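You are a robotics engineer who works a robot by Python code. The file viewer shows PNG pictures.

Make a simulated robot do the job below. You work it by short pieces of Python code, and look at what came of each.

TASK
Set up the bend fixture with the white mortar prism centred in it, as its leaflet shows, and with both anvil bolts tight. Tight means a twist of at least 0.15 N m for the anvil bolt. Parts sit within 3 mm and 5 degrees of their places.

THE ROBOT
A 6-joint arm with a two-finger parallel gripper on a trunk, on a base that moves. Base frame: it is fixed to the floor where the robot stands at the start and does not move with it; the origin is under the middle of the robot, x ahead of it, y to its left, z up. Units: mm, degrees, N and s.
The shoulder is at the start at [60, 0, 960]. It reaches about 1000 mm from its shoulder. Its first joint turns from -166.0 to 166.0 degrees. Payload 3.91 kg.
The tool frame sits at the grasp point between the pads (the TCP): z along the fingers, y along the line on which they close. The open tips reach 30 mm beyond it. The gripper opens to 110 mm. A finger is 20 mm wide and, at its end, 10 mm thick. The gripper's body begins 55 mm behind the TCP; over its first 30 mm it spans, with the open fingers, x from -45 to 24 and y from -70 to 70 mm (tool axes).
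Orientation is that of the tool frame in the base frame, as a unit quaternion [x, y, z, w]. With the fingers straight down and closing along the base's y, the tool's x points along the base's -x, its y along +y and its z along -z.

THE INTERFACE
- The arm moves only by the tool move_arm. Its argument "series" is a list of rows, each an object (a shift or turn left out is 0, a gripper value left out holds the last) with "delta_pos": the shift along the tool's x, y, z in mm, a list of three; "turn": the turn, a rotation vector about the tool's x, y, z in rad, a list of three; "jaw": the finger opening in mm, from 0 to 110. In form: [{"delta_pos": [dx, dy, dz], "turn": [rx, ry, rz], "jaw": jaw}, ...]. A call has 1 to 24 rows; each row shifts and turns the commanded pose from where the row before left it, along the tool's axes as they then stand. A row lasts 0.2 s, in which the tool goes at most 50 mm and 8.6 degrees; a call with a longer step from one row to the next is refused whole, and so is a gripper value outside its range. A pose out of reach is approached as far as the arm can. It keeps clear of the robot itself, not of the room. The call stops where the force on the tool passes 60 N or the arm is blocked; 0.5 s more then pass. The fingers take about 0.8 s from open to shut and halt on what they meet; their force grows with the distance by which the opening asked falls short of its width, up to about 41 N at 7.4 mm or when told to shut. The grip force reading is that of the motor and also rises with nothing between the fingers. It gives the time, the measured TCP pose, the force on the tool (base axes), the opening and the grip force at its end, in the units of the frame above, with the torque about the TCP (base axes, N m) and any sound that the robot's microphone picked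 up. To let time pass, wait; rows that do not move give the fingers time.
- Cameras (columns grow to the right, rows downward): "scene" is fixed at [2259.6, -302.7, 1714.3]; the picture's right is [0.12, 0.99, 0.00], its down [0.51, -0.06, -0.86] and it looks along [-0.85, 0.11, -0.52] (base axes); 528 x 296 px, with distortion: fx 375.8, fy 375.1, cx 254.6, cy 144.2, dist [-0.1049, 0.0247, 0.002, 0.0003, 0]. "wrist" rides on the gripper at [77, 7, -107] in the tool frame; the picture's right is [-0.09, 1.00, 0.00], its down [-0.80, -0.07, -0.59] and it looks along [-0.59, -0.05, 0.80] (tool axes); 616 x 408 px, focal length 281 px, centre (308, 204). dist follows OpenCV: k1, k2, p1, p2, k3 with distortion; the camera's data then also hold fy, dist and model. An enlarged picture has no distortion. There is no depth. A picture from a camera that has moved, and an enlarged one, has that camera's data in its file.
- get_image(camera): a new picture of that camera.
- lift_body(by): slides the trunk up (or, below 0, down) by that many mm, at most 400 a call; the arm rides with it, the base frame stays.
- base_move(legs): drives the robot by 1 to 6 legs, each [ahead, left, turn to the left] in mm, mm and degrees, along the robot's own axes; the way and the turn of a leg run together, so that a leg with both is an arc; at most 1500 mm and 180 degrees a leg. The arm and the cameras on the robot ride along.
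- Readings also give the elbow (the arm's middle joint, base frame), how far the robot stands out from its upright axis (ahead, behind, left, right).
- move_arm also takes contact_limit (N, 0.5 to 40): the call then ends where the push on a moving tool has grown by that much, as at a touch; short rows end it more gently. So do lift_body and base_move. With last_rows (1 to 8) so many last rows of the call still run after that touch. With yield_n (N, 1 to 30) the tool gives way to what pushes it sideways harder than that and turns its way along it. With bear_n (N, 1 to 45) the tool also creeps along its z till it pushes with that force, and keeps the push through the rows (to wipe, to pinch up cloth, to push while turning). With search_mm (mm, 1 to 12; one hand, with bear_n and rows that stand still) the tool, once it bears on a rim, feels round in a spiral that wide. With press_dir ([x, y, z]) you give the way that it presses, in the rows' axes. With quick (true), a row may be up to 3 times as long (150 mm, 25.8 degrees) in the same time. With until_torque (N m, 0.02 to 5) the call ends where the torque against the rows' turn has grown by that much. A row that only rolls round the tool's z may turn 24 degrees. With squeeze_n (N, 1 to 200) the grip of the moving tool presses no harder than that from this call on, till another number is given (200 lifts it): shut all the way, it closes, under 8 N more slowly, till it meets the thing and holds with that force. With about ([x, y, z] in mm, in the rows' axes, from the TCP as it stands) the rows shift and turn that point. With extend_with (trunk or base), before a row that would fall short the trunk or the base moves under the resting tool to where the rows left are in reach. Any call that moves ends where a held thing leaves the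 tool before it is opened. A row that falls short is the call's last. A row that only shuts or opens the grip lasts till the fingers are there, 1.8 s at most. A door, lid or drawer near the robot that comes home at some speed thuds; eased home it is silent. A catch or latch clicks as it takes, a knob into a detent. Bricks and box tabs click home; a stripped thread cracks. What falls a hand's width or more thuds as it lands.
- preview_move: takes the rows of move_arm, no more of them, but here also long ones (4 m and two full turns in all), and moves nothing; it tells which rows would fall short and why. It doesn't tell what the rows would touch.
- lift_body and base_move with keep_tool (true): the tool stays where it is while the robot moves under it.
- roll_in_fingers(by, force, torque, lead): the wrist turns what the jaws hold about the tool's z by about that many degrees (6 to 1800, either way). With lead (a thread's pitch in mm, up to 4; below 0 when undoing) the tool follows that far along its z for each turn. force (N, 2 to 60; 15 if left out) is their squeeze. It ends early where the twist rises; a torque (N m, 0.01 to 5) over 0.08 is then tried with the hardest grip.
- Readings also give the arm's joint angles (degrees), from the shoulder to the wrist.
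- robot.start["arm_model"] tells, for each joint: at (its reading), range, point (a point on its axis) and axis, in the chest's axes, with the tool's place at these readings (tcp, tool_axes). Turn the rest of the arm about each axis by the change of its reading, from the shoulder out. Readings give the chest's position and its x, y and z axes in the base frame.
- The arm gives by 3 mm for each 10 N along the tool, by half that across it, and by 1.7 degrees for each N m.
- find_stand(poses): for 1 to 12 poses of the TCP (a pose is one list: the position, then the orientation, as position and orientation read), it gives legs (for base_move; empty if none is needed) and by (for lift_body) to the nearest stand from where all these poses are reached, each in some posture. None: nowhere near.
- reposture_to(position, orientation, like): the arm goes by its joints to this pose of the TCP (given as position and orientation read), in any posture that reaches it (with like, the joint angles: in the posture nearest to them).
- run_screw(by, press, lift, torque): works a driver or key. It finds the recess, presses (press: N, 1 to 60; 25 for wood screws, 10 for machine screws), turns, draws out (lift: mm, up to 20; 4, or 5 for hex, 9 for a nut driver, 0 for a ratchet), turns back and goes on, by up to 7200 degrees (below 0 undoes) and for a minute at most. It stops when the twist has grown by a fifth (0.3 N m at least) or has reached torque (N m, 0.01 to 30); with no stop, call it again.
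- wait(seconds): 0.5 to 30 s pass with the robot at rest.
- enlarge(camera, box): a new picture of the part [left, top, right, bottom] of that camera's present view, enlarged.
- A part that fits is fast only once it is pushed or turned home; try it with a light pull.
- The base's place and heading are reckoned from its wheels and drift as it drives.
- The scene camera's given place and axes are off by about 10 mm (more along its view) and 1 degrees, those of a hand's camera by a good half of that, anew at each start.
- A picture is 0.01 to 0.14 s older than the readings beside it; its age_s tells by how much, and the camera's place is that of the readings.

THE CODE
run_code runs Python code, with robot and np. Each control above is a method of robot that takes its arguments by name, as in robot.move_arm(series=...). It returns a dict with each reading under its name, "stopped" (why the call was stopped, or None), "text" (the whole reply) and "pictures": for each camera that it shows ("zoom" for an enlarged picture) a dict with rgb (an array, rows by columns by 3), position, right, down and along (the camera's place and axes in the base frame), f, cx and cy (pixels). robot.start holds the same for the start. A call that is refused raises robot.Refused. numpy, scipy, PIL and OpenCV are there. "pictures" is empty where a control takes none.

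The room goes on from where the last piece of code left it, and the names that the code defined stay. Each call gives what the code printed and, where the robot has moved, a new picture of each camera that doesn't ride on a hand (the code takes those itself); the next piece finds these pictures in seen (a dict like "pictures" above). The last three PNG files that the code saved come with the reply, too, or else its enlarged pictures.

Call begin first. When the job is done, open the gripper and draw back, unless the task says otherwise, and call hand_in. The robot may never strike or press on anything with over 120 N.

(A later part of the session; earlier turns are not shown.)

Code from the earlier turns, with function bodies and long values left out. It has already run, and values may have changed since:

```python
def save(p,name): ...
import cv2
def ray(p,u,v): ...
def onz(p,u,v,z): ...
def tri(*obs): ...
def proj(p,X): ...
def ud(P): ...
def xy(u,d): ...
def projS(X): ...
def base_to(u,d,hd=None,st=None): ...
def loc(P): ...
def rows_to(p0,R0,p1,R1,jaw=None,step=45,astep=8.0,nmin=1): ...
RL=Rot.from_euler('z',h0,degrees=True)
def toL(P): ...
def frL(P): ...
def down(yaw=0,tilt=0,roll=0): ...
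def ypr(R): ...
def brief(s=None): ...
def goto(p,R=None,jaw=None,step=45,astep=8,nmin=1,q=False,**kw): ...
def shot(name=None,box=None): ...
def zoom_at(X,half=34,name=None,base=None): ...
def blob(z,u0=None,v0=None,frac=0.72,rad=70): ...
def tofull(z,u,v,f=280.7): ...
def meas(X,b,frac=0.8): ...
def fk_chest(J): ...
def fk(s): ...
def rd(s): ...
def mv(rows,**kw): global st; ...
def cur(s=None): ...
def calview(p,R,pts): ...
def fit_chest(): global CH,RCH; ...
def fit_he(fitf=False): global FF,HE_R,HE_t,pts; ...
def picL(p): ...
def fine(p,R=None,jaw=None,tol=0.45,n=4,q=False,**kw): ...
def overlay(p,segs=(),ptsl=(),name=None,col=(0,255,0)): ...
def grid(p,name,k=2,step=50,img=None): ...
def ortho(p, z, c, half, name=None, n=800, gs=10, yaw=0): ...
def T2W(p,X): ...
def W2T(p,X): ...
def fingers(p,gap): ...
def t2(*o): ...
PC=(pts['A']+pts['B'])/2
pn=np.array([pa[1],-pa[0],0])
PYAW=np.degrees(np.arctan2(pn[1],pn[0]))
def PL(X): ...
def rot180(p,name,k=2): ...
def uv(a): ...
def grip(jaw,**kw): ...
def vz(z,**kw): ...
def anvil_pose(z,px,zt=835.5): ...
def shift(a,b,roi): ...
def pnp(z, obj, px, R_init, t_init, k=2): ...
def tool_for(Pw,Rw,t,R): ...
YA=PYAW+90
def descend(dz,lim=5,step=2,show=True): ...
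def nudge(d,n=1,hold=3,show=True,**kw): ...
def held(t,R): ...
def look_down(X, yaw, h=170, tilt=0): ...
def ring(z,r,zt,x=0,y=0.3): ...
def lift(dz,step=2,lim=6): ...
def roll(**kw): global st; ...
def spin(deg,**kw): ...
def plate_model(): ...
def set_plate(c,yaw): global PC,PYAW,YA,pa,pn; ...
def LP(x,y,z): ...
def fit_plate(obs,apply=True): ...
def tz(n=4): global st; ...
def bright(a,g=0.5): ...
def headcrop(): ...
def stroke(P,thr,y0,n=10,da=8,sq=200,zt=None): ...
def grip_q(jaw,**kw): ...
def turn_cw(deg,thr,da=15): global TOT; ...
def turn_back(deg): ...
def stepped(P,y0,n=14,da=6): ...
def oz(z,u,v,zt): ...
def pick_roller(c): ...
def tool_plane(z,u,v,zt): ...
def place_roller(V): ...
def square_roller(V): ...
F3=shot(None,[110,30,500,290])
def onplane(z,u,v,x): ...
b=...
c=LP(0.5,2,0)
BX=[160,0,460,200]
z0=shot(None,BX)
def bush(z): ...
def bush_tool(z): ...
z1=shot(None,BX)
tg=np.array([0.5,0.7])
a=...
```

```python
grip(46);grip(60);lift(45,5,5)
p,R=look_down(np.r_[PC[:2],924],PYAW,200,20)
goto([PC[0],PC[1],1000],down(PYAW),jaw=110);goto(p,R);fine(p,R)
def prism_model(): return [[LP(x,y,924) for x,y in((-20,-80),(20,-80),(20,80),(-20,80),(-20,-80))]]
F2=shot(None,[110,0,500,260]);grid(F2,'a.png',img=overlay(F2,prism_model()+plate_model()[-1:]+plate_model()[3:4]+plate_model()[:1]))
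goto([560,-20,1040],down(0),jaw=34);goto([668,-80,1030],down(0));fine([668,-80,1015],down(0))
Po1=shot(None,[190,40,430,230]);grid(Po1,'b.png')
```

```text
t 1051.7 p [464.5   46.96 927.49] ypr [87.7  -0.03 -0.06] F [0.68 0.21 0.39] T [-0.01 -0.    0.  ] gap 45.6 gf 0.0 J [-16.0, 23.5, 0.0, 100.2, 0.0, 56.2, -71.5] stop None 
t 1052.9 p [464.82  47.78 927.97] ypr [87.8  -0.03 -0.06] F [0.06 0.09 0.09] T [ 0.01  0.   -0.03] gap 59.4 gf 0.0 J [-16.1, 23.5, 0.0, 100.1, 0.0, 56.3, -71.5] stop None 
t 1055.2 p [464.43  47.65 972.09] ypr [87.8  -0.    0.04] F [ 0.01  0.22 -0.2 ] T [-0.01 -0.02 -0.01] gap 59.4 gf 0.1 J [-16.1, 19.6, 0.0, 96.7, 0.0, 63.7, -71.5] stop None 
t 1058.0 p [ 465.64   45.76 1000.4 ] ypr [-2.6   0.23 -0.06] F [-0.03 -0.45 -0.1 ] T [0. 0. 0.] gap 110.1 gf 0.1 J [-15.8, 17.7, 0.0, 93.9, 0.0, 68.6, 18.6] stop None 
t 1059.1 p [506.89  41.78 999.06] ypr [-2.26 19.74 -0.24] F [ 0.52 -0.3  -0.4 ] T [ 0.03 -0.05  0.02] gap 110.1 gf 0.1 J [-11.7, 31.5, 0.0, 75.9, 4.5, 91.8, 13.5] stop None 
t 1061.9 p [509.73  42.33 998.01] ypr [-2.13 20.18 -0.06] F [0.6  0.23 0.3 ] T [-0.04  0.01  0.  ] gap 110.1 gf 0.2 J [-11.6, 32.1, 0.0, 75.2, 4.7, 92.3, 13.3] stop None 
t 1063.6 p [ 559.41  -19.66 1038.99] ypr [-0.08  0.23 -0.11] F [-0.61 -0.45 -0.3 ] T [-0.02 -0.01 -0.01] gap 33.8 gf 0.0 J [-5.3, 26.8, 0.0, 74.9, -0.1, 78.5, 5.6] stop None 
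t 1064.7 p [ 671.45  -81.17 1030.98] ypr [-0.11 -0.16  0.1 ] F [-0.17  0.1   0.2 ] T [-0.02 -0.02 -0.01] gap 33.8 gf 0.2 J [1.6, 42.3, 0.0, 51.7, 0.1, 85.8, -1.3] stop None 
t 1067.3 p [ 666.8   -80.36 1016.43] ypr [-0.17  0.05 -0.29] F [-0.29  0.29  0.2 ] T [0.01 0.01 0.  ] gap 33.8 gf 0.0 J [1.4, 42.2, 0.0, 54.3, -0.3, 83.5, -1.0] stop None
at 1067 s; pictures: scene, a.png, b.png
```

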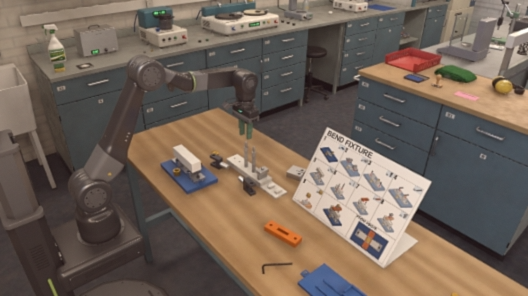

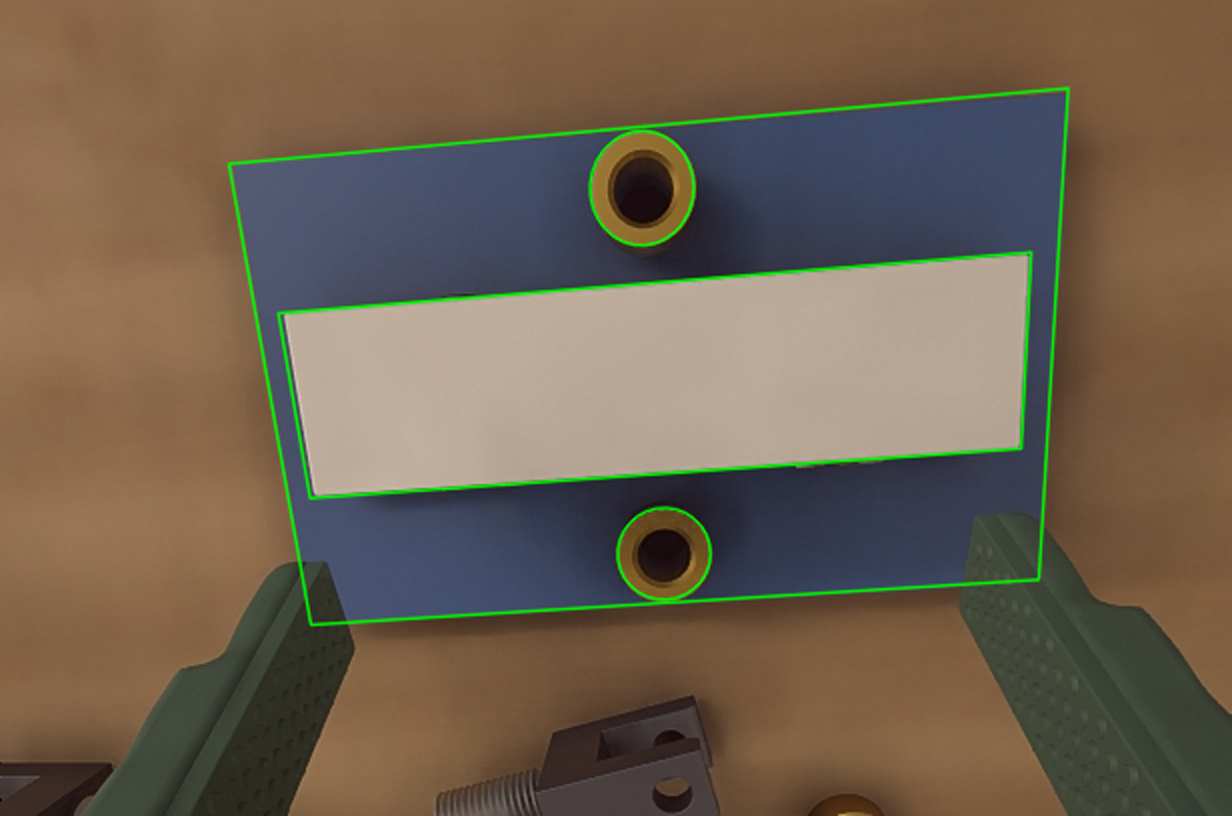

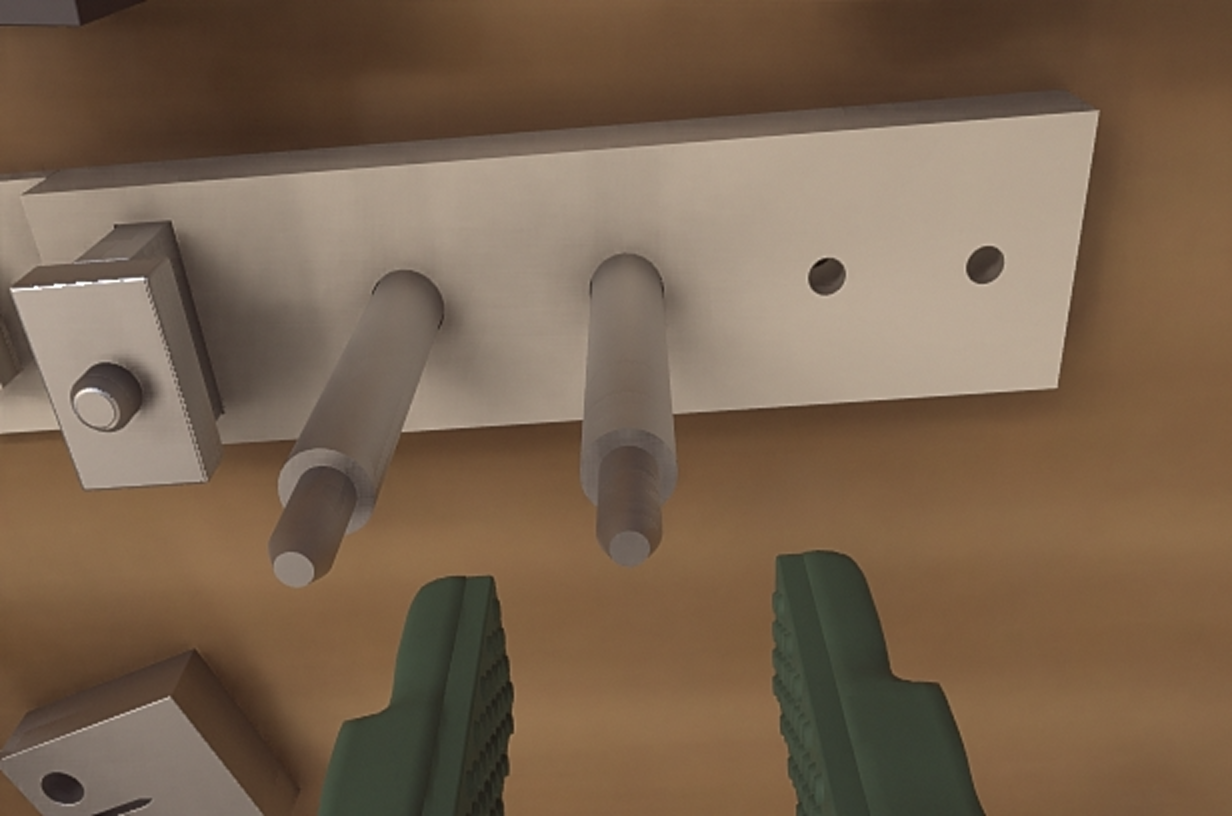

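```python
print(oz(Po1,629,549,963.7),oz(Po1,629,472,939),oz(Po1,627,290,844.5));print(oz(Po1,293,569,963.7),oz(Po1,327,490,939),oz(Po1,408,305,844.5))
PY=35
goto([668,-80,1010],down(PY));mv([{},{}]);Po2=shot(None,[190,40,430,230]);grid(Po2,'a.png')
```

```text
[668.23 -81.48 963.7 ] [667.68 -81.31 939.  ] [667.86 -81.27 844.5 ]
[ 667.55 -131.73  963.7 ] [ 666.84 -131.34  939.  ] [ 667.09 -131.43  844.5 ]
t 1068.8 p [ 667.57  -81.05 1010.36] ypr [34.79 -0.11  0.05] F [ 0.02 -0.36 -0.6 ] T [ 0.01 -0.01 -0.02] gap 33.8 gf 0.1 J [1.6, 42.5, 0.0, 54.7, 0.1, 82.7, -36.2] stop None
at 1069 s; pictures: scene, a.png
```

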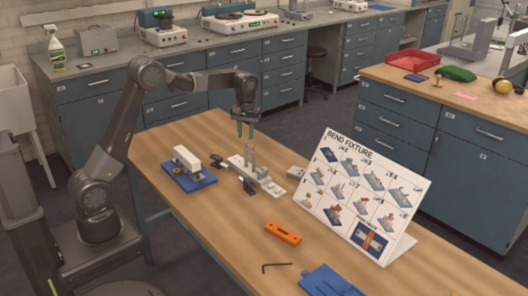

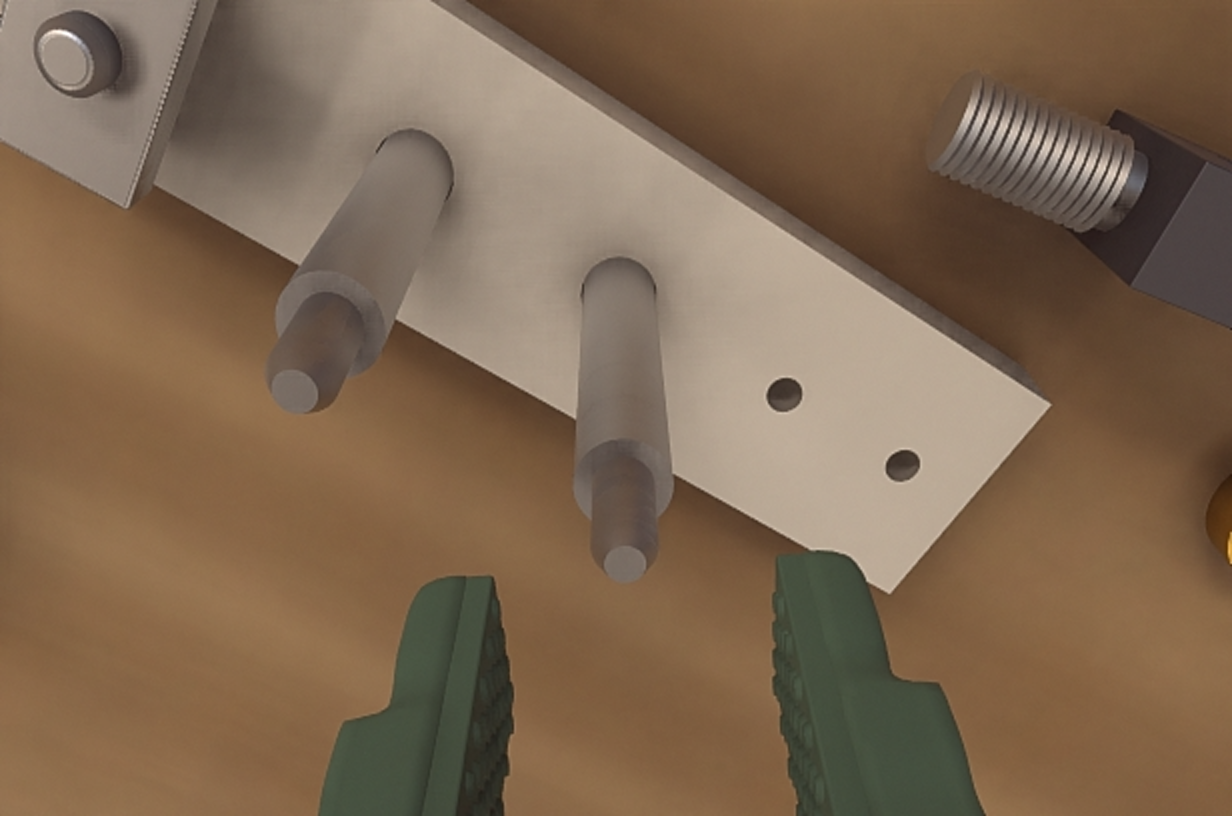

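```python
print(t2((Po1,629,549),(Po2,624,563)),t2((Po1,629,472),(Po2,623,483)),t2((Po1,293,569),(Po2,294,390)))
p1=(oz(Po1,629,472,939)+oz(Po2,623,483,939))/2;p2=(oz(Po1,327,490,939)+oz(Po2,331,322,939))/2;print(p1,p2)
def cyl(z,r,z0,z1,x=0,y=0.3): return [ring(z,r,z0,x,y),ring(z,r,z1,x,y)]
def to_post(p):
    t=np.r_[p[:2],0]-down(PY).apply([0,0.3,0])
    goto(t+[0,0,943],down(PY),jaw=30,step=10,contact_limit=3);fine(t+[0,0,941],down(PY),tol=0.35,n=5)
    z=shot(None,[220,100,400,270]);zs=z['tcp'][2]-939
    grid(z,'a.png',img=overlay(z,[ring(z,8,zs),ring(z,3,zs-24.7),ring(z,8,z['tcp'][2]-844.5)]));return z
z=to_post(p1)
```

```text
(array([667.68, -81.41, 964.98]), [0.14, 0.14]) (array([667.75, -81.27, 939.27]), [0.18, 0.18]) (array([ 666.87, -131.14,  965.35]), [0.2, 0.2])
[667.87 -81.23 939.  ] [ 667.08 -131.25  939.  ]
t 1072.3 p [667.44 -82.07 943.79] ypr [35.36 -0.1  -0.31] F [-0.19 -0.12 -0.7 ] T [ 0.   -0.01 -0.01] gap 29.8 gf 0.0 J [1.6, 45.5, 0.0, 60.6, -0.2, 73.6, -36.7] stop None 
t 1075.0 p [667.58 -81.73 941.09] ypr [34.83  0.09 -0.05] F [ 0.16 -0.32 -0.5 ] T [-0.    0.04  0.02] gap 29.8 gf 0.2 J [1.6, 45.8, 0.0, 60.5, -0.1, 73.7, -36.2] stop None
at 1075 s; pictures: scene, a.png
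```

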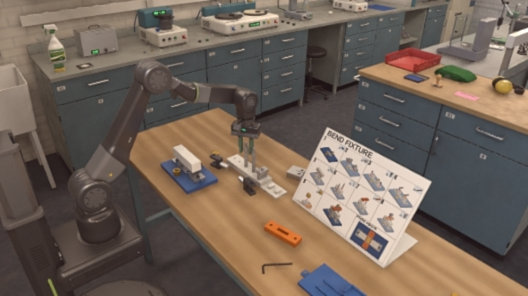

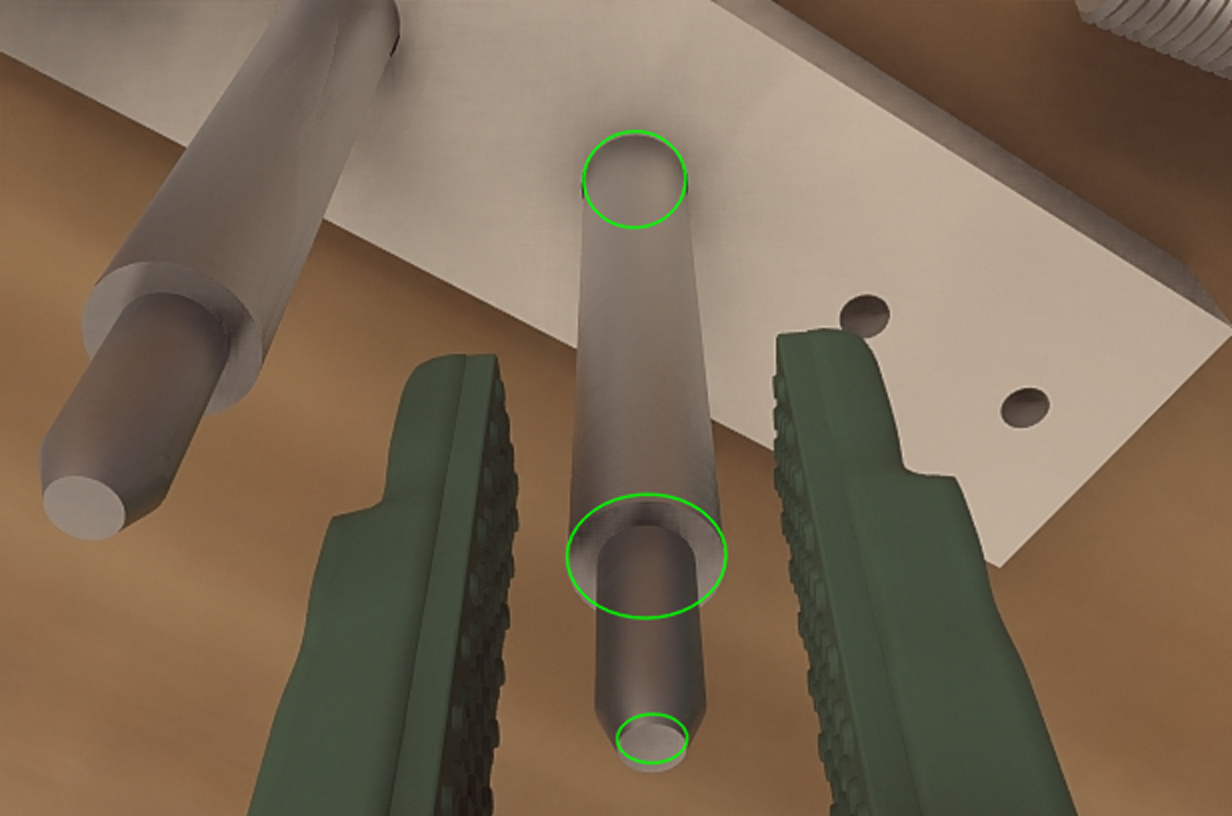

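```python
mv([{'delta_pos':[-0.4,0,0]},{}])
grip(0,squeeze_n=200);st=robot.wait(seconds=0.8);brief();zsh=cur()[0][2]-939.2
G0=shot(None,[220,60,400,270])
lift(6,1,8);lift(30,2,8)
G1=shot(None,[220,60,400,270]);grid(G1,'a.png',img=overlay(G1,[ring(G1,8,zsh),ring(G1,8,zsh+115)]));print(zsh,shift(G0,G1,(270,270,370,400)))
```

```text
t 1076.7 p [667.94 -81.74 940.72] ypr [34.93  0.33  0.13] F [-0.63  0.02  0.75] T [ 0.    0.1  -0.01] gap 15.4 gf 41.0 J [1.6, 46.0, 0.0, 60.2, -0.1, 74.1, -36.3] stop None 
t 1077.5 p [668.55 -81.76 941.3 ] ypr [34.93  0.25  0.07] F [-1.02  0.06  2.22] T [0.01 0.09 0.01] gap 15.4 gf 40.7 J [1.6, 46.0, 0.0, 60.1, -0.1, 74.1, -36.3] stop None 
t 1079.0 p [667.95 -82.46 947.27] ypr [34.9   0.35  0.27] F [-1.18  1.74 -1.8 ] T [ 0.11  0.18 -0.04] gap 15.4 gf 41.0 J [1.7, 45.7, 0.0, 59.6, 0.0, 75.1, -36.4] stop None 
t 1082.3 p [668.47 -82.82 976.72] ypr [34.82  0.09 -0.05] F [ 0.03 -0.94 -1.8 ] T [0.01 0.02 0.  ] gap 15.4 gf 41.3 J [1.7, 44.1, 0.0, 57.5, -0.1, 78.4, -36.3] stop None 
2.0961093784361537 (0, 0, 0.95)
at 1082 s; pictures: scene, a.png
```

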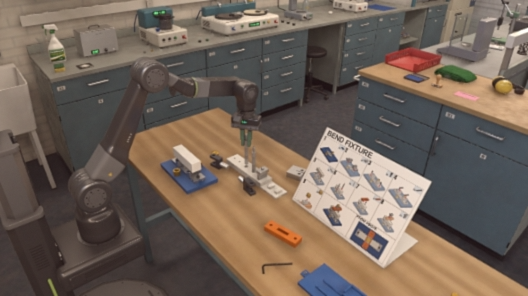

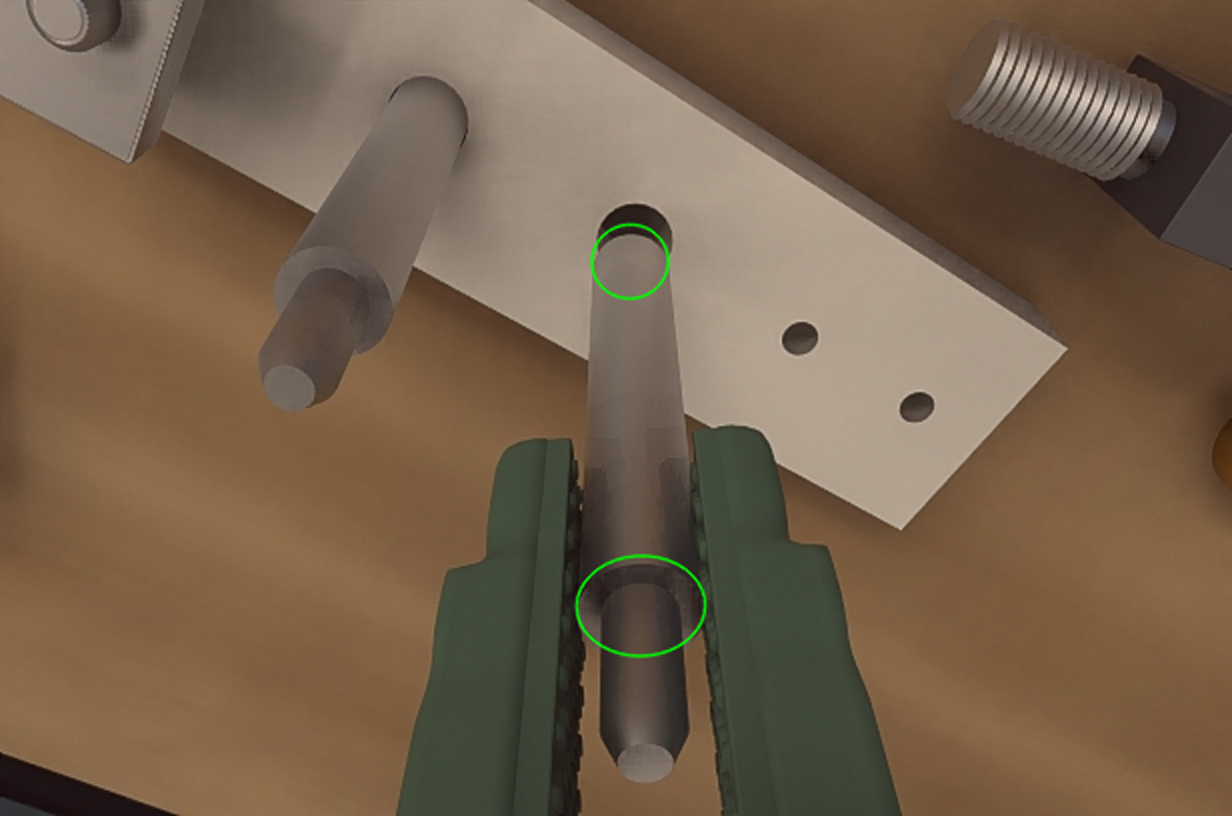

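```python
tb=np.array([-0.7,0.55,0])
def hover_bush(s):
    B=LP(s*50,0,862.5);t=np.r_[B[:2],0]-down(PY).apply(tb)
    vz(1062,step=12);goto(t+[0,0,1062],down(PY),step=20);goto(t+[0,0,1003],down(PY),step=10,contact_limit=4);fine(t+[0,0,1000],down(PY),tol=0.4)
    z=shot(None,[255,70,375,150]);grid(z,'a.png',img=overlay(z,[ring(z,7.8,zsh+112,tb[0],tb[1]),ring(z,14,z['tcp'][2]-862.5,tb[0],tb[1])]));return z
z=hover_bush(1)
```

```text
t 1084.4 p [ 668.89  -80.74 1064.12] ypr [34.9   0.09 -0.05] F [ 0.69 -0.4  -1.2 ] T [-0.02  0.04  0.03] gap 15.4 gf 41.0 J [1.5, 41.2, 0.0, 48.3, -0.1, 90.5, -36.2] stop None 
t 1086.9 p [ 513.7    40.59 1059.31] ypr [34.92  0.16 -0.03] F [ 0.2   0.35 -1.8 ] T [-0.01 -0.01 -0.03] gap 15.4 gf 41.1 J [-13.5, 20.3, 0.0, 80.4, -0.1, 79.4, -21.2] stop None 
t 1090.3 p [ 514.16   47.06 1003.52] ypr [35.27 -0.    0.11] F [-0.6  -0.23 -2.2 ] T [-0.01 -0.01  0.02] gap 15.4 gf 41.1 J [-14.2, 23.3, 0.0, 85.9, 0.1, 70.8, -20.9] stop None 
t 1092.4 p [ 514.63   42.35 1000.05] ypr [34.67  0.18  0.18] F [ 0.26 -0.15 -1.2 ] T [-0.02  0.   -0.01] gap 15.4 gf 40.8 J [-13.6, 23.6, 0.0, 86.1, 0.1, 70.5, -20.9] stop None
at 1092 s; pictures: scene, a.png
```

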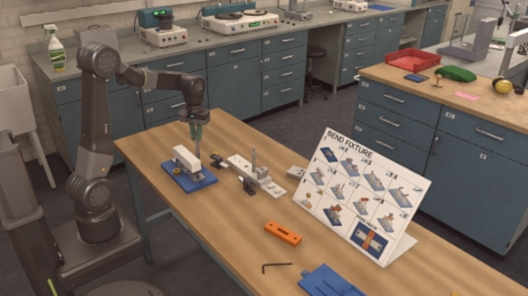

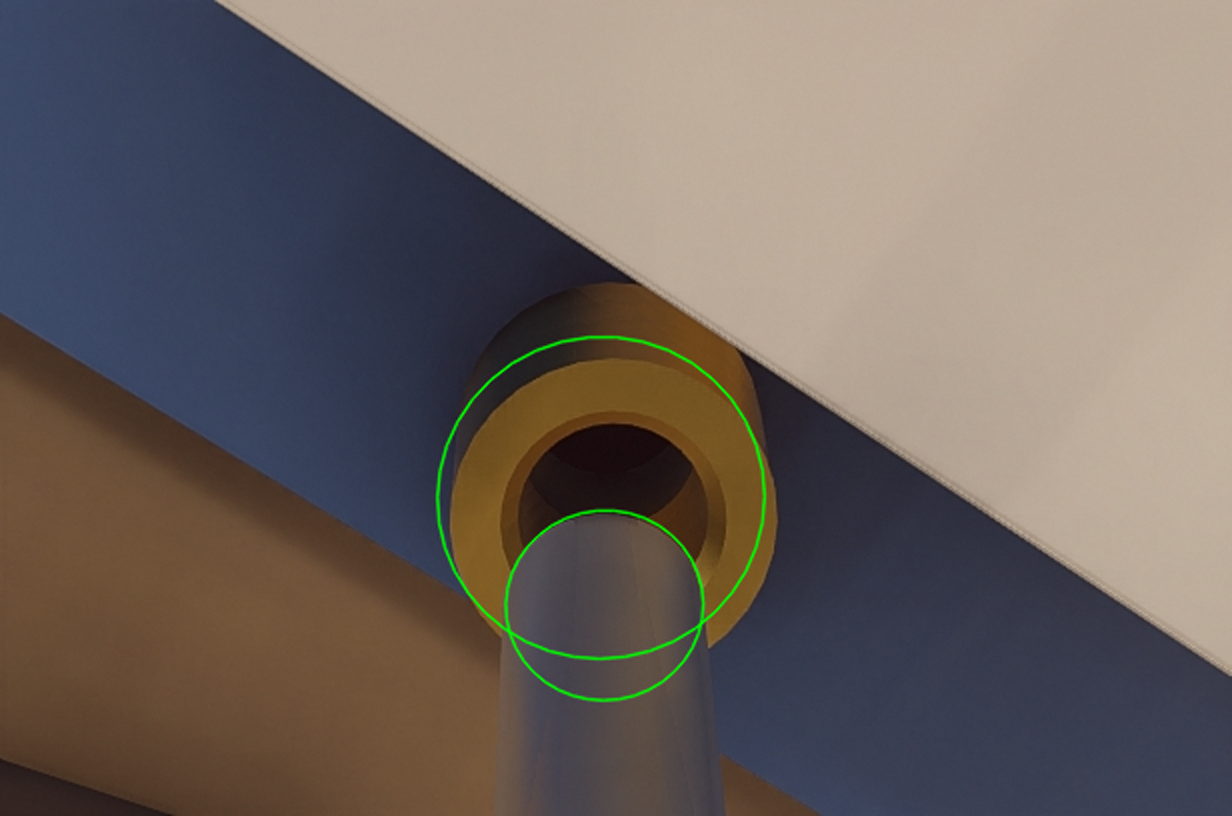

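```python
B=oz(z,613,520,862.5);print(B,PL(B),W2T(z,B))
t=np.r_[B[:2],0]-down(PY).apply(tb)
goto(t+[0,0,986],down(PY),step=4,contact_limit=3);fine(t+[0,0,983],down(PY),tol=0.4,n=5)
def bush_view():
    z=shot(None,[255,80,375,160]);grid(z,'a.png',img=overlay(z,[ring(z,7.8,zsh+112,tb[0],tb[1]),ring(z,14,z['tcp'][2]-862.5,tb[0],tb[1])]));return z
z=bush_view()
```

```text
[515.04  45.01 862.5 ] [ 50.     0.04 862.5 ] [ -2.29   1.52 137.55]
t 1093.6 p [515.86  46.1  986.01] ypr [35.15 -0.38  0.26] F [-0.82 -0.21 -2.  ] T [-0.01 -0.01  0.01] gap 15.4 gf 40.7 J [-13.9, 24.5, 0.0, 87.3, 0.4, 67.9, -21.2] stop None 
t 1096.3 p [514.97  44.17 983.01] ypr [35.14 -0.12 -0.13] F [ 0.32  0.16 -2.6 ] T [-0.   -0.04  0.03] gap 15.4 gf 41.7 J [-13.9, 24.6, 0.0, 87.8, -0.1, 67.4, -21.0] stop None
at 1096 s; pictures: scene, a.png
```

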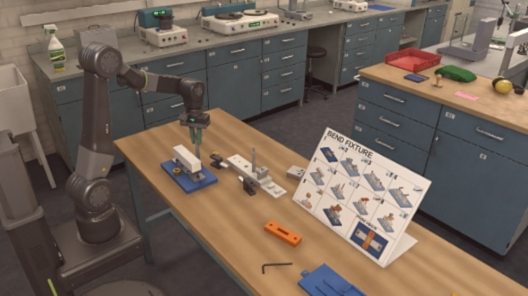

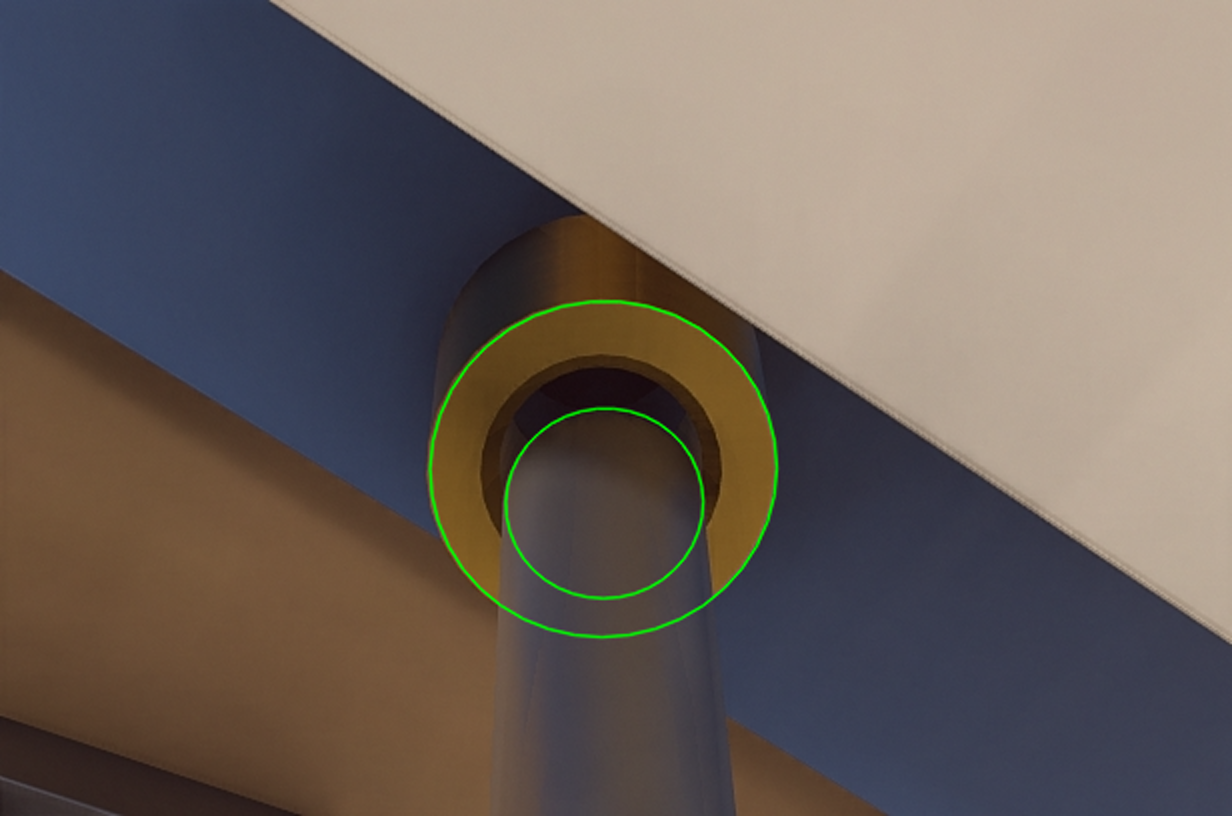

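```python
def Fm():
    return RL.inv().apply(st.get('mean force',st['contact_force']))
def insert(zmin,w,lim=4,step=1.2,tries=10,fz=4,gain=0.25):
    last=None
    for i in range(tries):
        zc=cur()[0][2]
        if zc<=zmin+0.3: print('reached zmin');break
        descend(min(zc-zmin,24*step-0.01),lim=lim,step=step,show=False);s=st['stopped']
        mv([{},{},{}]);F=Fm();p=cur()[0];print(i,p,F,RL.inv().apply(st['wrist_torque']),'touch' if s else '')
        if np.hypot(*F[:2])>1.0:
            d=np.r_[F[:2],0]*gain;d*=min(1,0.8/np.linalg.norm(d));nudge(d,show=False);print('   gave way',d,Fm())
        elif s and last is not None and abs(last-p[2])<0.6 and F[2]+w>fz-2: print('bottom');break
        if s and last is not None and abs(last-p[2])<0.6 and F[2]+w>10: print('firm');break
        last=p[2] if s else None
insert(930,1.9)
z=shot(None,[220,60,400,270]);grid(z,'a.png');print(shift(G1,z,(270,270,370,400)))
```

```text
0 [513.87  45.2  953.1 ] [-0.6  -2.67 -1.6 ] [-0.24  0.09  0.  ] 
   gave way [-0.15 -0.67  0.  ] [-0.19 -0.55 -1.9 ]
STOPPED: stopped in row 11: the force on the tool changed by as much as was asked; the commanded pose now lies on the row's line, as far along as the tool got
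1 [514.91  44.03 944.21] [-2.58 -0.75 -1.14] [-0.05  0.21 -0.02] touch
   gave way [-0.65 -0.19  0.  ] [-0.13 -0.34 -1.41]
STOPPED: stopped in row 3: the force on the tool changed by as much as was asked; the commanded pose now lies on the row's line, as far along as the tool got
2 [513.52  43.68 943.99] [ 0.15  0.17 -1.17] [-0.02 -0.08  0.01] touch
STOPPED: stopped in row 4: the force on the tool changed by as much as was asked; the commanded pose now lies on the row's line, as far along as the tool got
3 [514.47  42.96 944.03] [-0.42  1.43 -1.31] [0.12 0.02 0.01] touch
   gave way [-0.11  0.36  0.  ] [ 0.54  0.33 -1.09]
STOPPED: stopped in row 4: the force on the tool changed by as much as was asked; the commanded pose now lies on the row's line, as far along as the tool got
4 [513.05  44.2  944.32] [ 2.3  -0.6  -0.89] [-0.08 -0.18  0.02] touch
   gave way [ 0.58 -0.15  0.  ] [ 1.88 -0.93 -1.11]
STOPPED: stopped in row 3: the force on the tool changed by as much as was asked; the commanded pose now lies on the row's line, as far along as the tool got
5 [513.58  44.17 944.36] [ 1.4  -0.09 -0.96] [-0.02 -0.14 -0.02] touch
   gave way [ 0.35 -0.02  0.  ] [ 1.69 -0.13 -2.32]
STOPPED: stopped in row 3: the force on the tool changed by as much as was asked; the commanded pose now lies on the row's line, as far along as the tool got
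6 [514.39  43.74 944.03] [-0.25  0.99 -1.17] [ 0.07  0.03 -0.05] touch
   gave way [-0.06  0.25  0.  ] [ 0.07  0.22 -1.51]
STOPPED: stopped in row 3: the force on the tool changed by as much as was asked; the commanded pose now lies on the row's line, as far along as the tool got
7 [515.13  44.41 944.1 ] [-2.06 -0.24 -1.26] [-0.03  0.12  0.02] touch
   gave way [-0.52 -0.06  0.  ] [-0.12  0.13 -1.39]
STOPPED: stopped in row 3: the force on the tool changed by as much as was asked; the commanded pose now lies on the row's line, as far along as the tool got
8 [514.33  44.84 944.7 ] [ 0.82 -0.99 -1.04] [-0.12 -0.02  0.01] touch
   gave way [ 0.21 -0.25  0.  ] [-0.27  0.11 -1.14]
STOPPED: stopped in row 2: the force on the tool changed by as much as was asked; the commanded pose now lies on the row's line, as far along as the tool got
9 [514.9   44.02 943.69] [-1.3  -0.99 -1.17] [-0.04  0.14 -0.03] touch
   gave way [-0.32 -0.25  0.  ] [-0.24 -0.38 -1.8 ]
(0, 0, 0.9)
at 1128 s; pictures: scene, a.png
```

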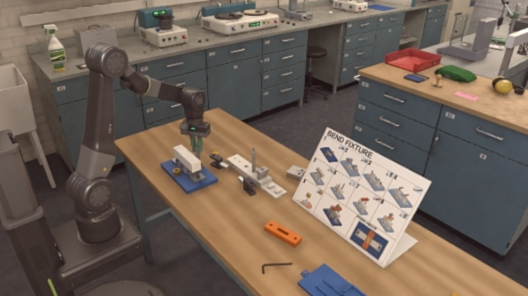

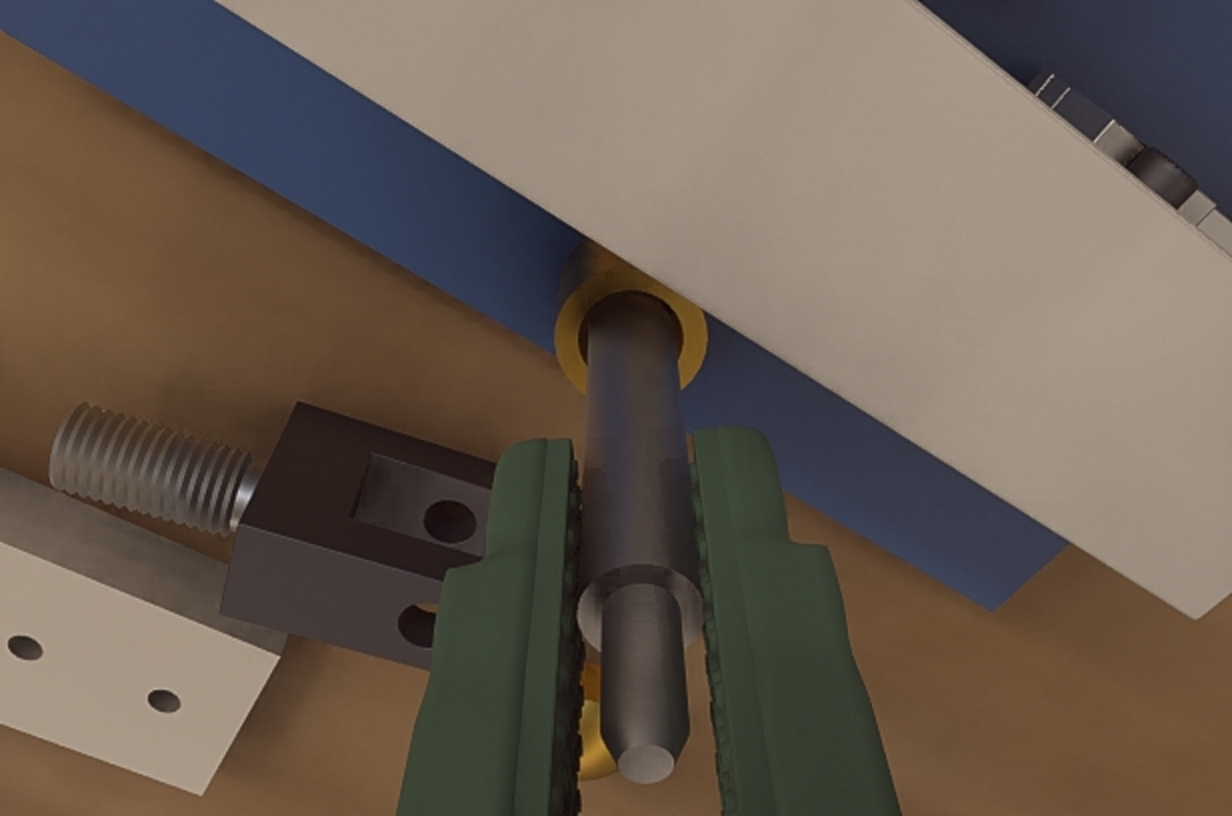

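```python
def press(fmax,w,n=10,d=0.7):
    k=0
    for i in range(n):
        nudge([0,0,-d],show=False);k+=1;F=Fm();print(cur()[0],F,[l for l in st['text'].split('\n') if 'sound' in l or 'hear' in l])
        if F[2]+w>fmax: break
    return k*d
d=press(12,1.9);z=shot(None,[220,60,400,270]);print(shift(G1,z,(270,270,370,400)))
nudge([0,0,d-0.5])
grip(22);grip(26);lift(60,5,4)
z=shot(None,[220,60,400,270]);grid(z,'a.png')
vz(1030);goto([p2[0],p2[1],1030],down(PY),jaw=30);z=to_post(p2)
```

```text
[514.17  44.65 945.01] [-0.02 -0.02 -1.79] []
[513.79  44.55 943.99] [ 0.77 -0.56 -0.64] []
[514.74  43.83 944.03] [-0.28  0.53  3.76] []
[514.74  43.83 944.03] [-0.2   0.59  3.8 ] []
[514.74  43.83 944.03] [-0.13  0.57  3.29] []
[514.21  43.85 943.99] [0.66 0.53 6.5 ] []
[514.21  43.85 943.99] [0.9  0.34 5.83] []
[514.21  43.85 943.99] [0.38 0.39 6.  ] []
[513.99  43.16 943.7 ] [0.31 1.23 8.09] []
[514.43  44.23 943.89] [ 0.82  0.84 10.68] []
(0, 0, 0.9)
t 1137.7 p [513.51  43.2  945.21] ypr [35.21 -0.59 -0.03] F [ 2.47  0.67 -2.99] T [ 0.12 -0.25 -0.01] gap 15.4 gf 40.7 J [-13.7, 27.1, 0.0, 91.2, 0.2, 61.1, -21.4] stop None 
t 1138.7 p [512.06  42.67 944.72] ypr [35.15  0.06 -0.06] F [ 1.    0.32 -0.82] T [-0.02  0.03  0.02] gap 22.3 gf 0.0 J [-13.8, 27.2, 0.0, 91.2, -0.1, 61.6, -21.1] stop None 
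t 1139.5 p [512.67  43.62 944.46] ypr [35.25  0.06 -0.06] F [0.24 0.19 0.06] T [-0.01  0.02 -0.01] gap 26.1 gf 0.0 J [-13.9, 27.3, 0.0, 91.1, -0.1, 61.6, -21.1] stop None 
t 1142.4 p [ 513.59   43.01 1004.73] ypr [35.13  0.06 -0.06] F [-0.62  0.71  0.5 ] T [-0.01  0.03 -0.02] gap 26.1 gf 0.0 J [-13.8, 23.1, 0.0, 86.0, -0.1, 70.9, -21.1] stop None 
t 1143.1 p [ 513.16   42.88 1028.27] ypr [35.13  0.06 -0.07] F [ 0.46  0.19 -0.4 ] T [ 0.01  0.02 -0.01] gap 26.1 gf 0.0 J [-13.8, 21.7, 0.0, 83.8, -0.1, 74.5, -21.1] stop None 
t 1144.9 p [ 669.54 -130.96 1032.33] ypr [35.2   0.1  -0.05] F [-0.94 -0.61  0.2 ] T [ 0.01 -0.02 -0.03] gap 30.3 gf 0.1 J [6.2, 43.3, 0.0, 49.8, -0.1, 86.9, -41.2] stop None 
t 1149.5 p [ 665.95 -130.24  943.09] ypr [34.82 -0.24  0.18] F [0.77 0.13 0.7 ] T [-0.01 -0.03  0.03] gap 30.3 gf 0.0 J [6.3, 46.5, 0.0, 58.8, 0.3, 74.6, -41.0] stop None 
t 1152.7 p [ 667.26 -131.39  941.71] ypr [34.88  0.22 -0.19] F [-0.4   0.12  0.1 ] T [-0.    0.01  0.02] gap 30.3 gf 0.2 J [6.2, 46.8, 0.0, 58.6, -0.3, 74.6, -40.8] stop None
at 1153 s; pictures: scene, a.png
```

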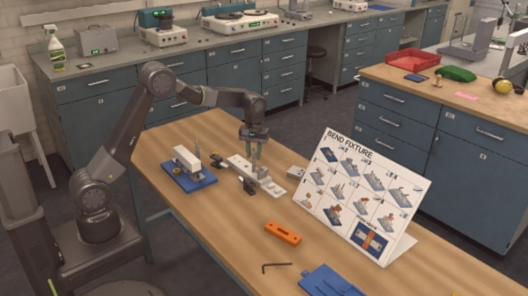

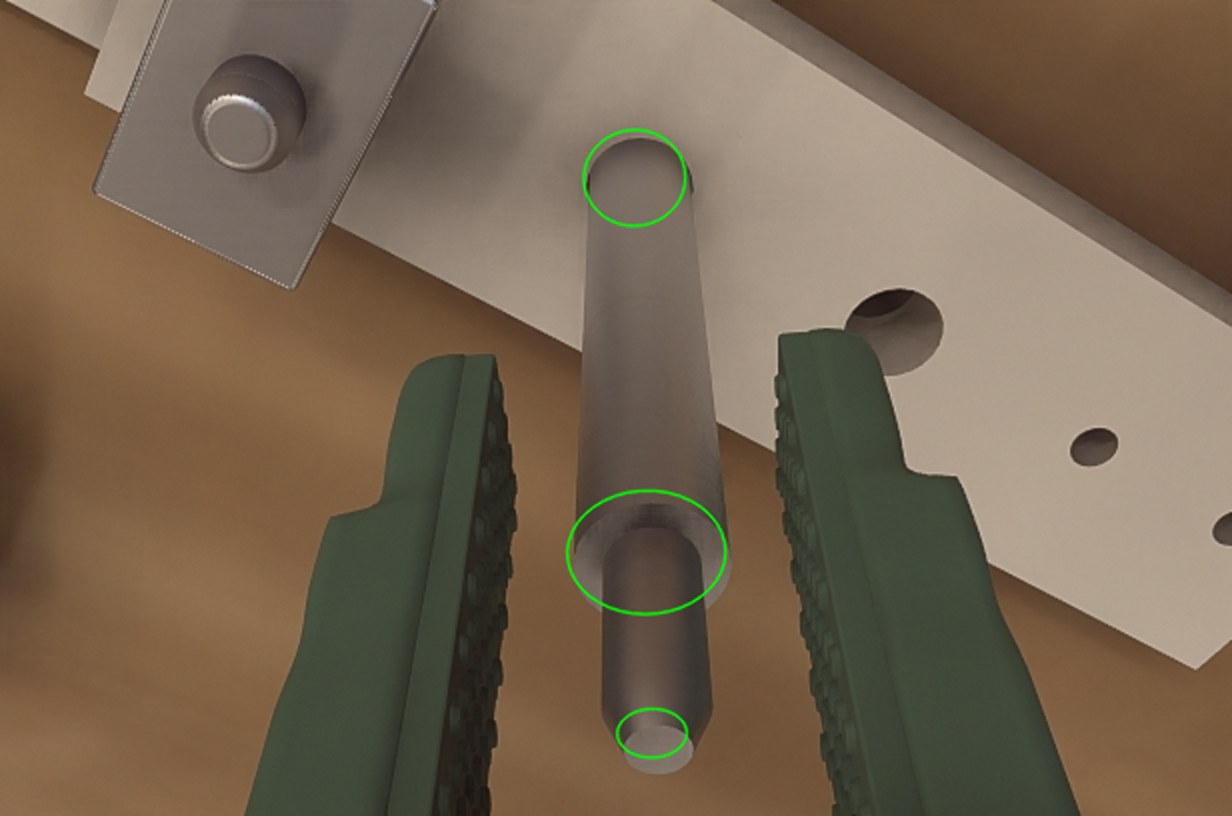

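```python
mv([{'delta_pos':[-0.9,0.5,0.3]},{}])
grip(0,squeeze_n=200);st=robot.wait(seconds=0.8);brief();zsh=cur()[0][2]-939.2
lift(6,1,8);lift(30,2,8)
G1=shot(None,[220,60,400,270]);grid(G1,'b.png',img=overlay(G1,[ring(G1,7.8,zsh,-0.7),ring(G1,7.8,zsh+112,-0.7,0.55)]));print(zsh)
B=LP(-50,0,862.5);t=np.r_[B[:2],0]-down(PY).apply(tb)
vz(1095,step=12);goto(t+[0,0,1095],down(PY),step=20);goto(t+[0,0,1003],down(PY),step=10,contact_limit=4);fine(t+[0,0,995],down(PY),tol=0.4,n=5)
z=bush_view()
```

```text
t 1154.4 p [ 666.93 -132.12  940.68] ypr [34.87 -0.11  0.04] F [0.13 0.12 0.05] T [-0.05  0.04 -0.01] gap 15.2 gf 41.3 J [6.4, 46.8, 0.0, 58.7, 0.1, 74.4, -41.1] stop None 
t 1155.2 p [ 667.54 -132.18  941.27] ypr [34.87 -0.18 -0.03] F [ 0.03 -0.11  0.23] T [ 0.02  0.05 -0.02] gap 15.2 gf 41.2 J [6.4, 46.8, 0.0, 58.6, 0.1, 74.4, -41.1] stop None 
t 1156.9 p [ 666.87 -132.11  948.95] ypr [34.87 -0.18 -0.03] F [-0.63  1.3  -2.5 ] T [-0.01 -0.02 -0.01] gap 15.2 gf 40.5 J [6.4, 46.3, 0.0, 58.2, 0.1, 75.3, -41.1] stop None 
t 1160.2 p [ 667.49 -131.1   977.58] ypr [34.88 -0.26 -0.09] F [ 0.07  0.31 -1.7 ] T [-0.   -0.04 -0.03] gap 15.2 gf 40.7 J [6.3, 44.9, 0.0, 55.9, 0.1, 78.9, -41.0] stop None 
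2.067634521008131
t 1162.7 p [ 666.82 -132.11 1094.15] ypr [34.81 -0.11  0.04] F [ 0.46  0.78 -2.  ] T [-0.01  0.01  0.03] gap 15.2 gf 41.0 J [6.4, 41.8, 0.0, 42.5, 0.1, 95.6, -41.0] stop None 
t 1166.7 p [ 415.44   48.88 1097.56] ypr [35.19  0.29  0.2 ] F [-0.29 -0.29 -1.4 ] T [ 0.01 -0.02 -0.05] gap 15.2 gf 40.9 J [-18.5, 6.3, 0.0, 90.1, 0.1, 83.9, -16.5] stop None 
t 1170.9 p [ 415.96   48.31 1002.41] ypr [35.22  0.11 -0.24] F [ 0.43  0.33 -1.1 ] T [-0.02 -0.01  0.  ] gap 15.2 gf 40.8 J [-18.6, 11.3, 0.0, 101.2, -0.3, 67.5, -16.3] stop None 
t 1173.9 p [414.04  48.07 994.84] ypr [35.2  -0.07 -0.  ] F [ 0.55  0.14 -2.1 ] T [0.01 0.   0.02] gap 15.2 gf 41.2 J [-18.5, 11.6, 0.0, 102.2, 0.0, 66.1, -16.5] stop None
at 1174 s; pictures: scene, b.png, a.png
```

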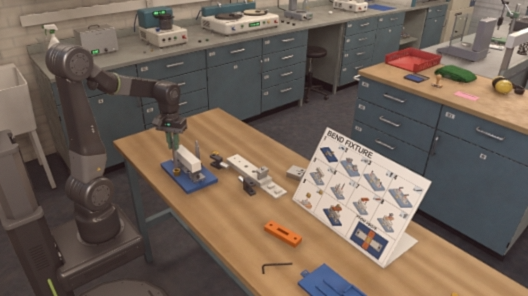

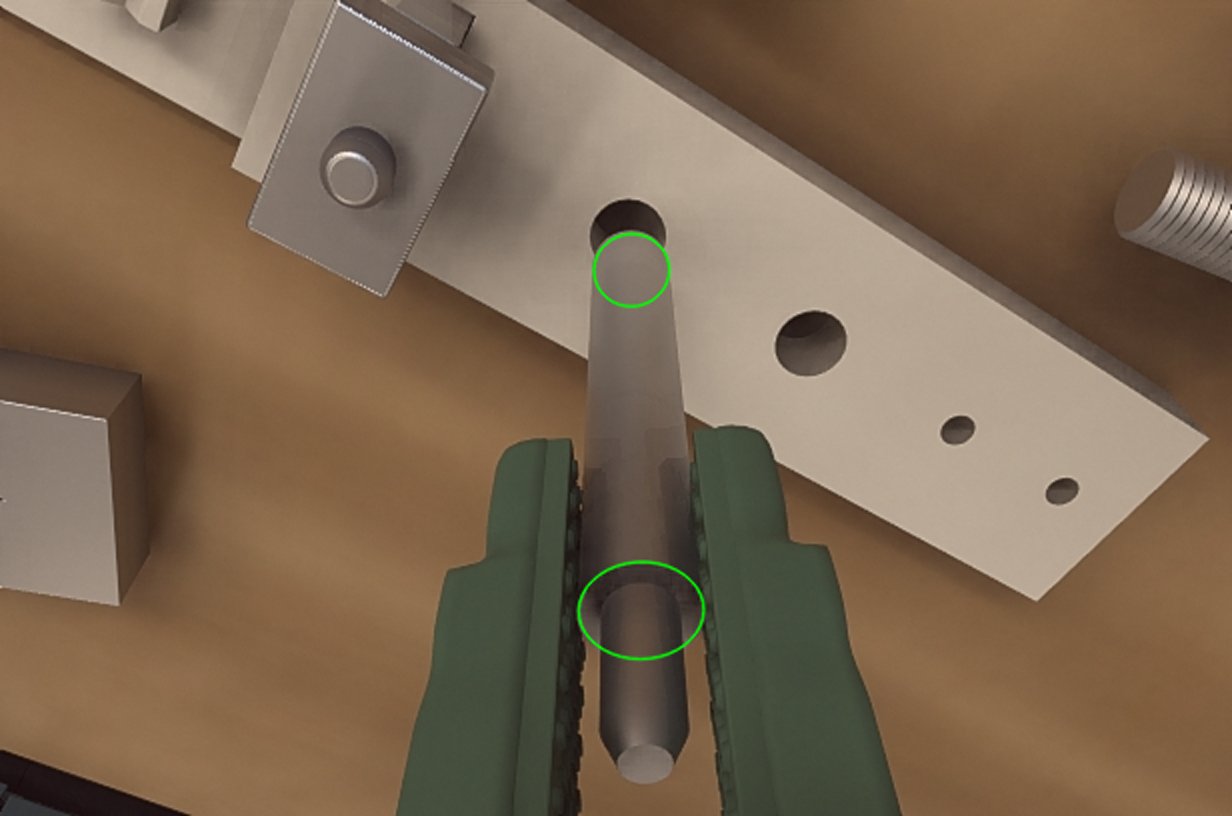

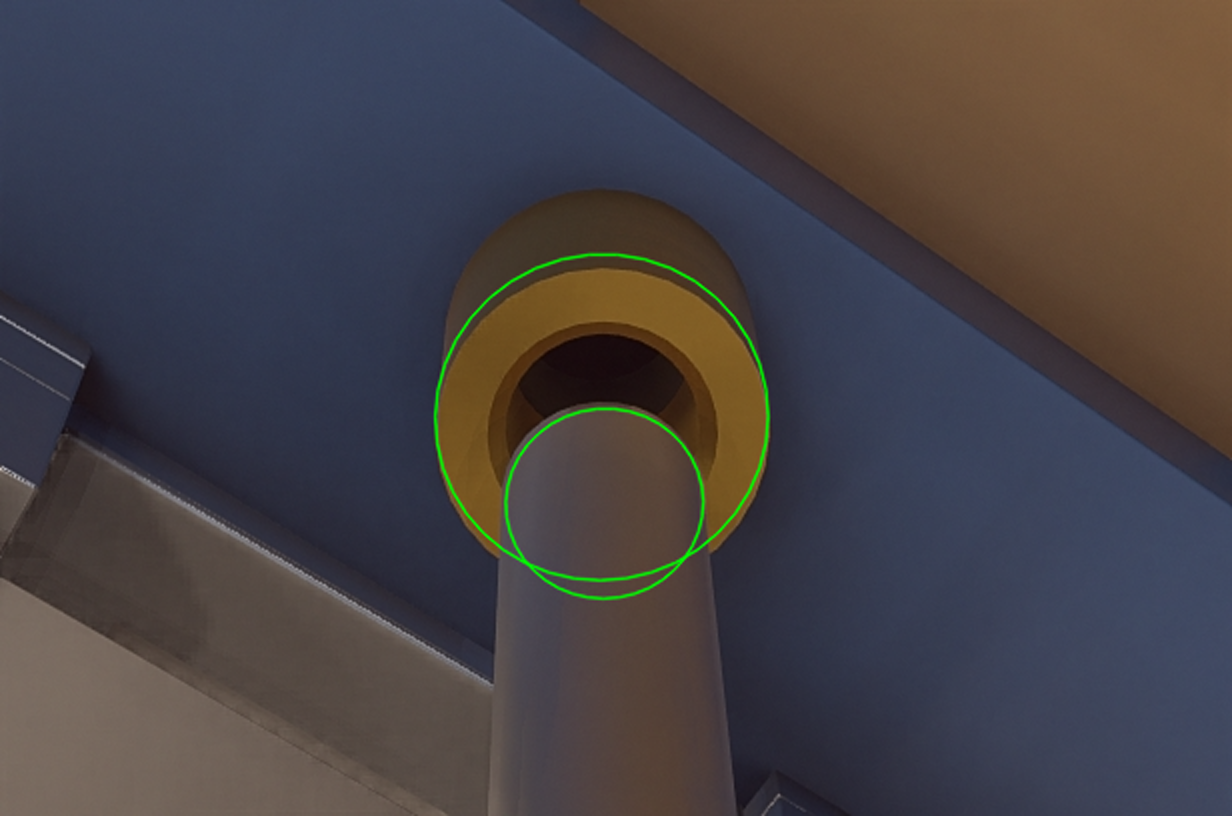

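```python
tb=np.array([-0.1,0.45,0])
B=oz(z,603,433,862.5);print(B,PL(B),W2T(z,B))
t=np.r_[B[:2],0]-down(PY).apply(tb)
goto(t+[0,0,985],down(PY),step=4,contact_limit=3);fine(t+[0,0,983],down(PY),tol=0.4,n=5)
z=bush_view()
```

```text
[415.13  49.61 862.5 ] [-50.02   0.47 862.5 ] [ -1.62   0.64 132.35]
t 1174.9 p [416.39  48.87 984.43] ypr [35.2  -0.16 -0.03] F [ 0.27  0.07 -1.8 ] T [-0.01  0.01 -0.04] gap 15.2 gf 40.8 J [-18.5, 12.7, 0.0, 102.9, 0.0, 64.2, -16.5] stop None 
t 1178.0 p [416.35  48.9  982.76] ypr [34.62  0.56  0.36] F [ 0.4   0.69 -2.5 ] T [-0.02  0.02 -0.02] gap 15.2 gf 40.8 J [-18.4, 13.2, 0.0, 102.6, 0.2, 64.8, -16.1] stop None
at 1178 s; pictures: scene, a.png
```

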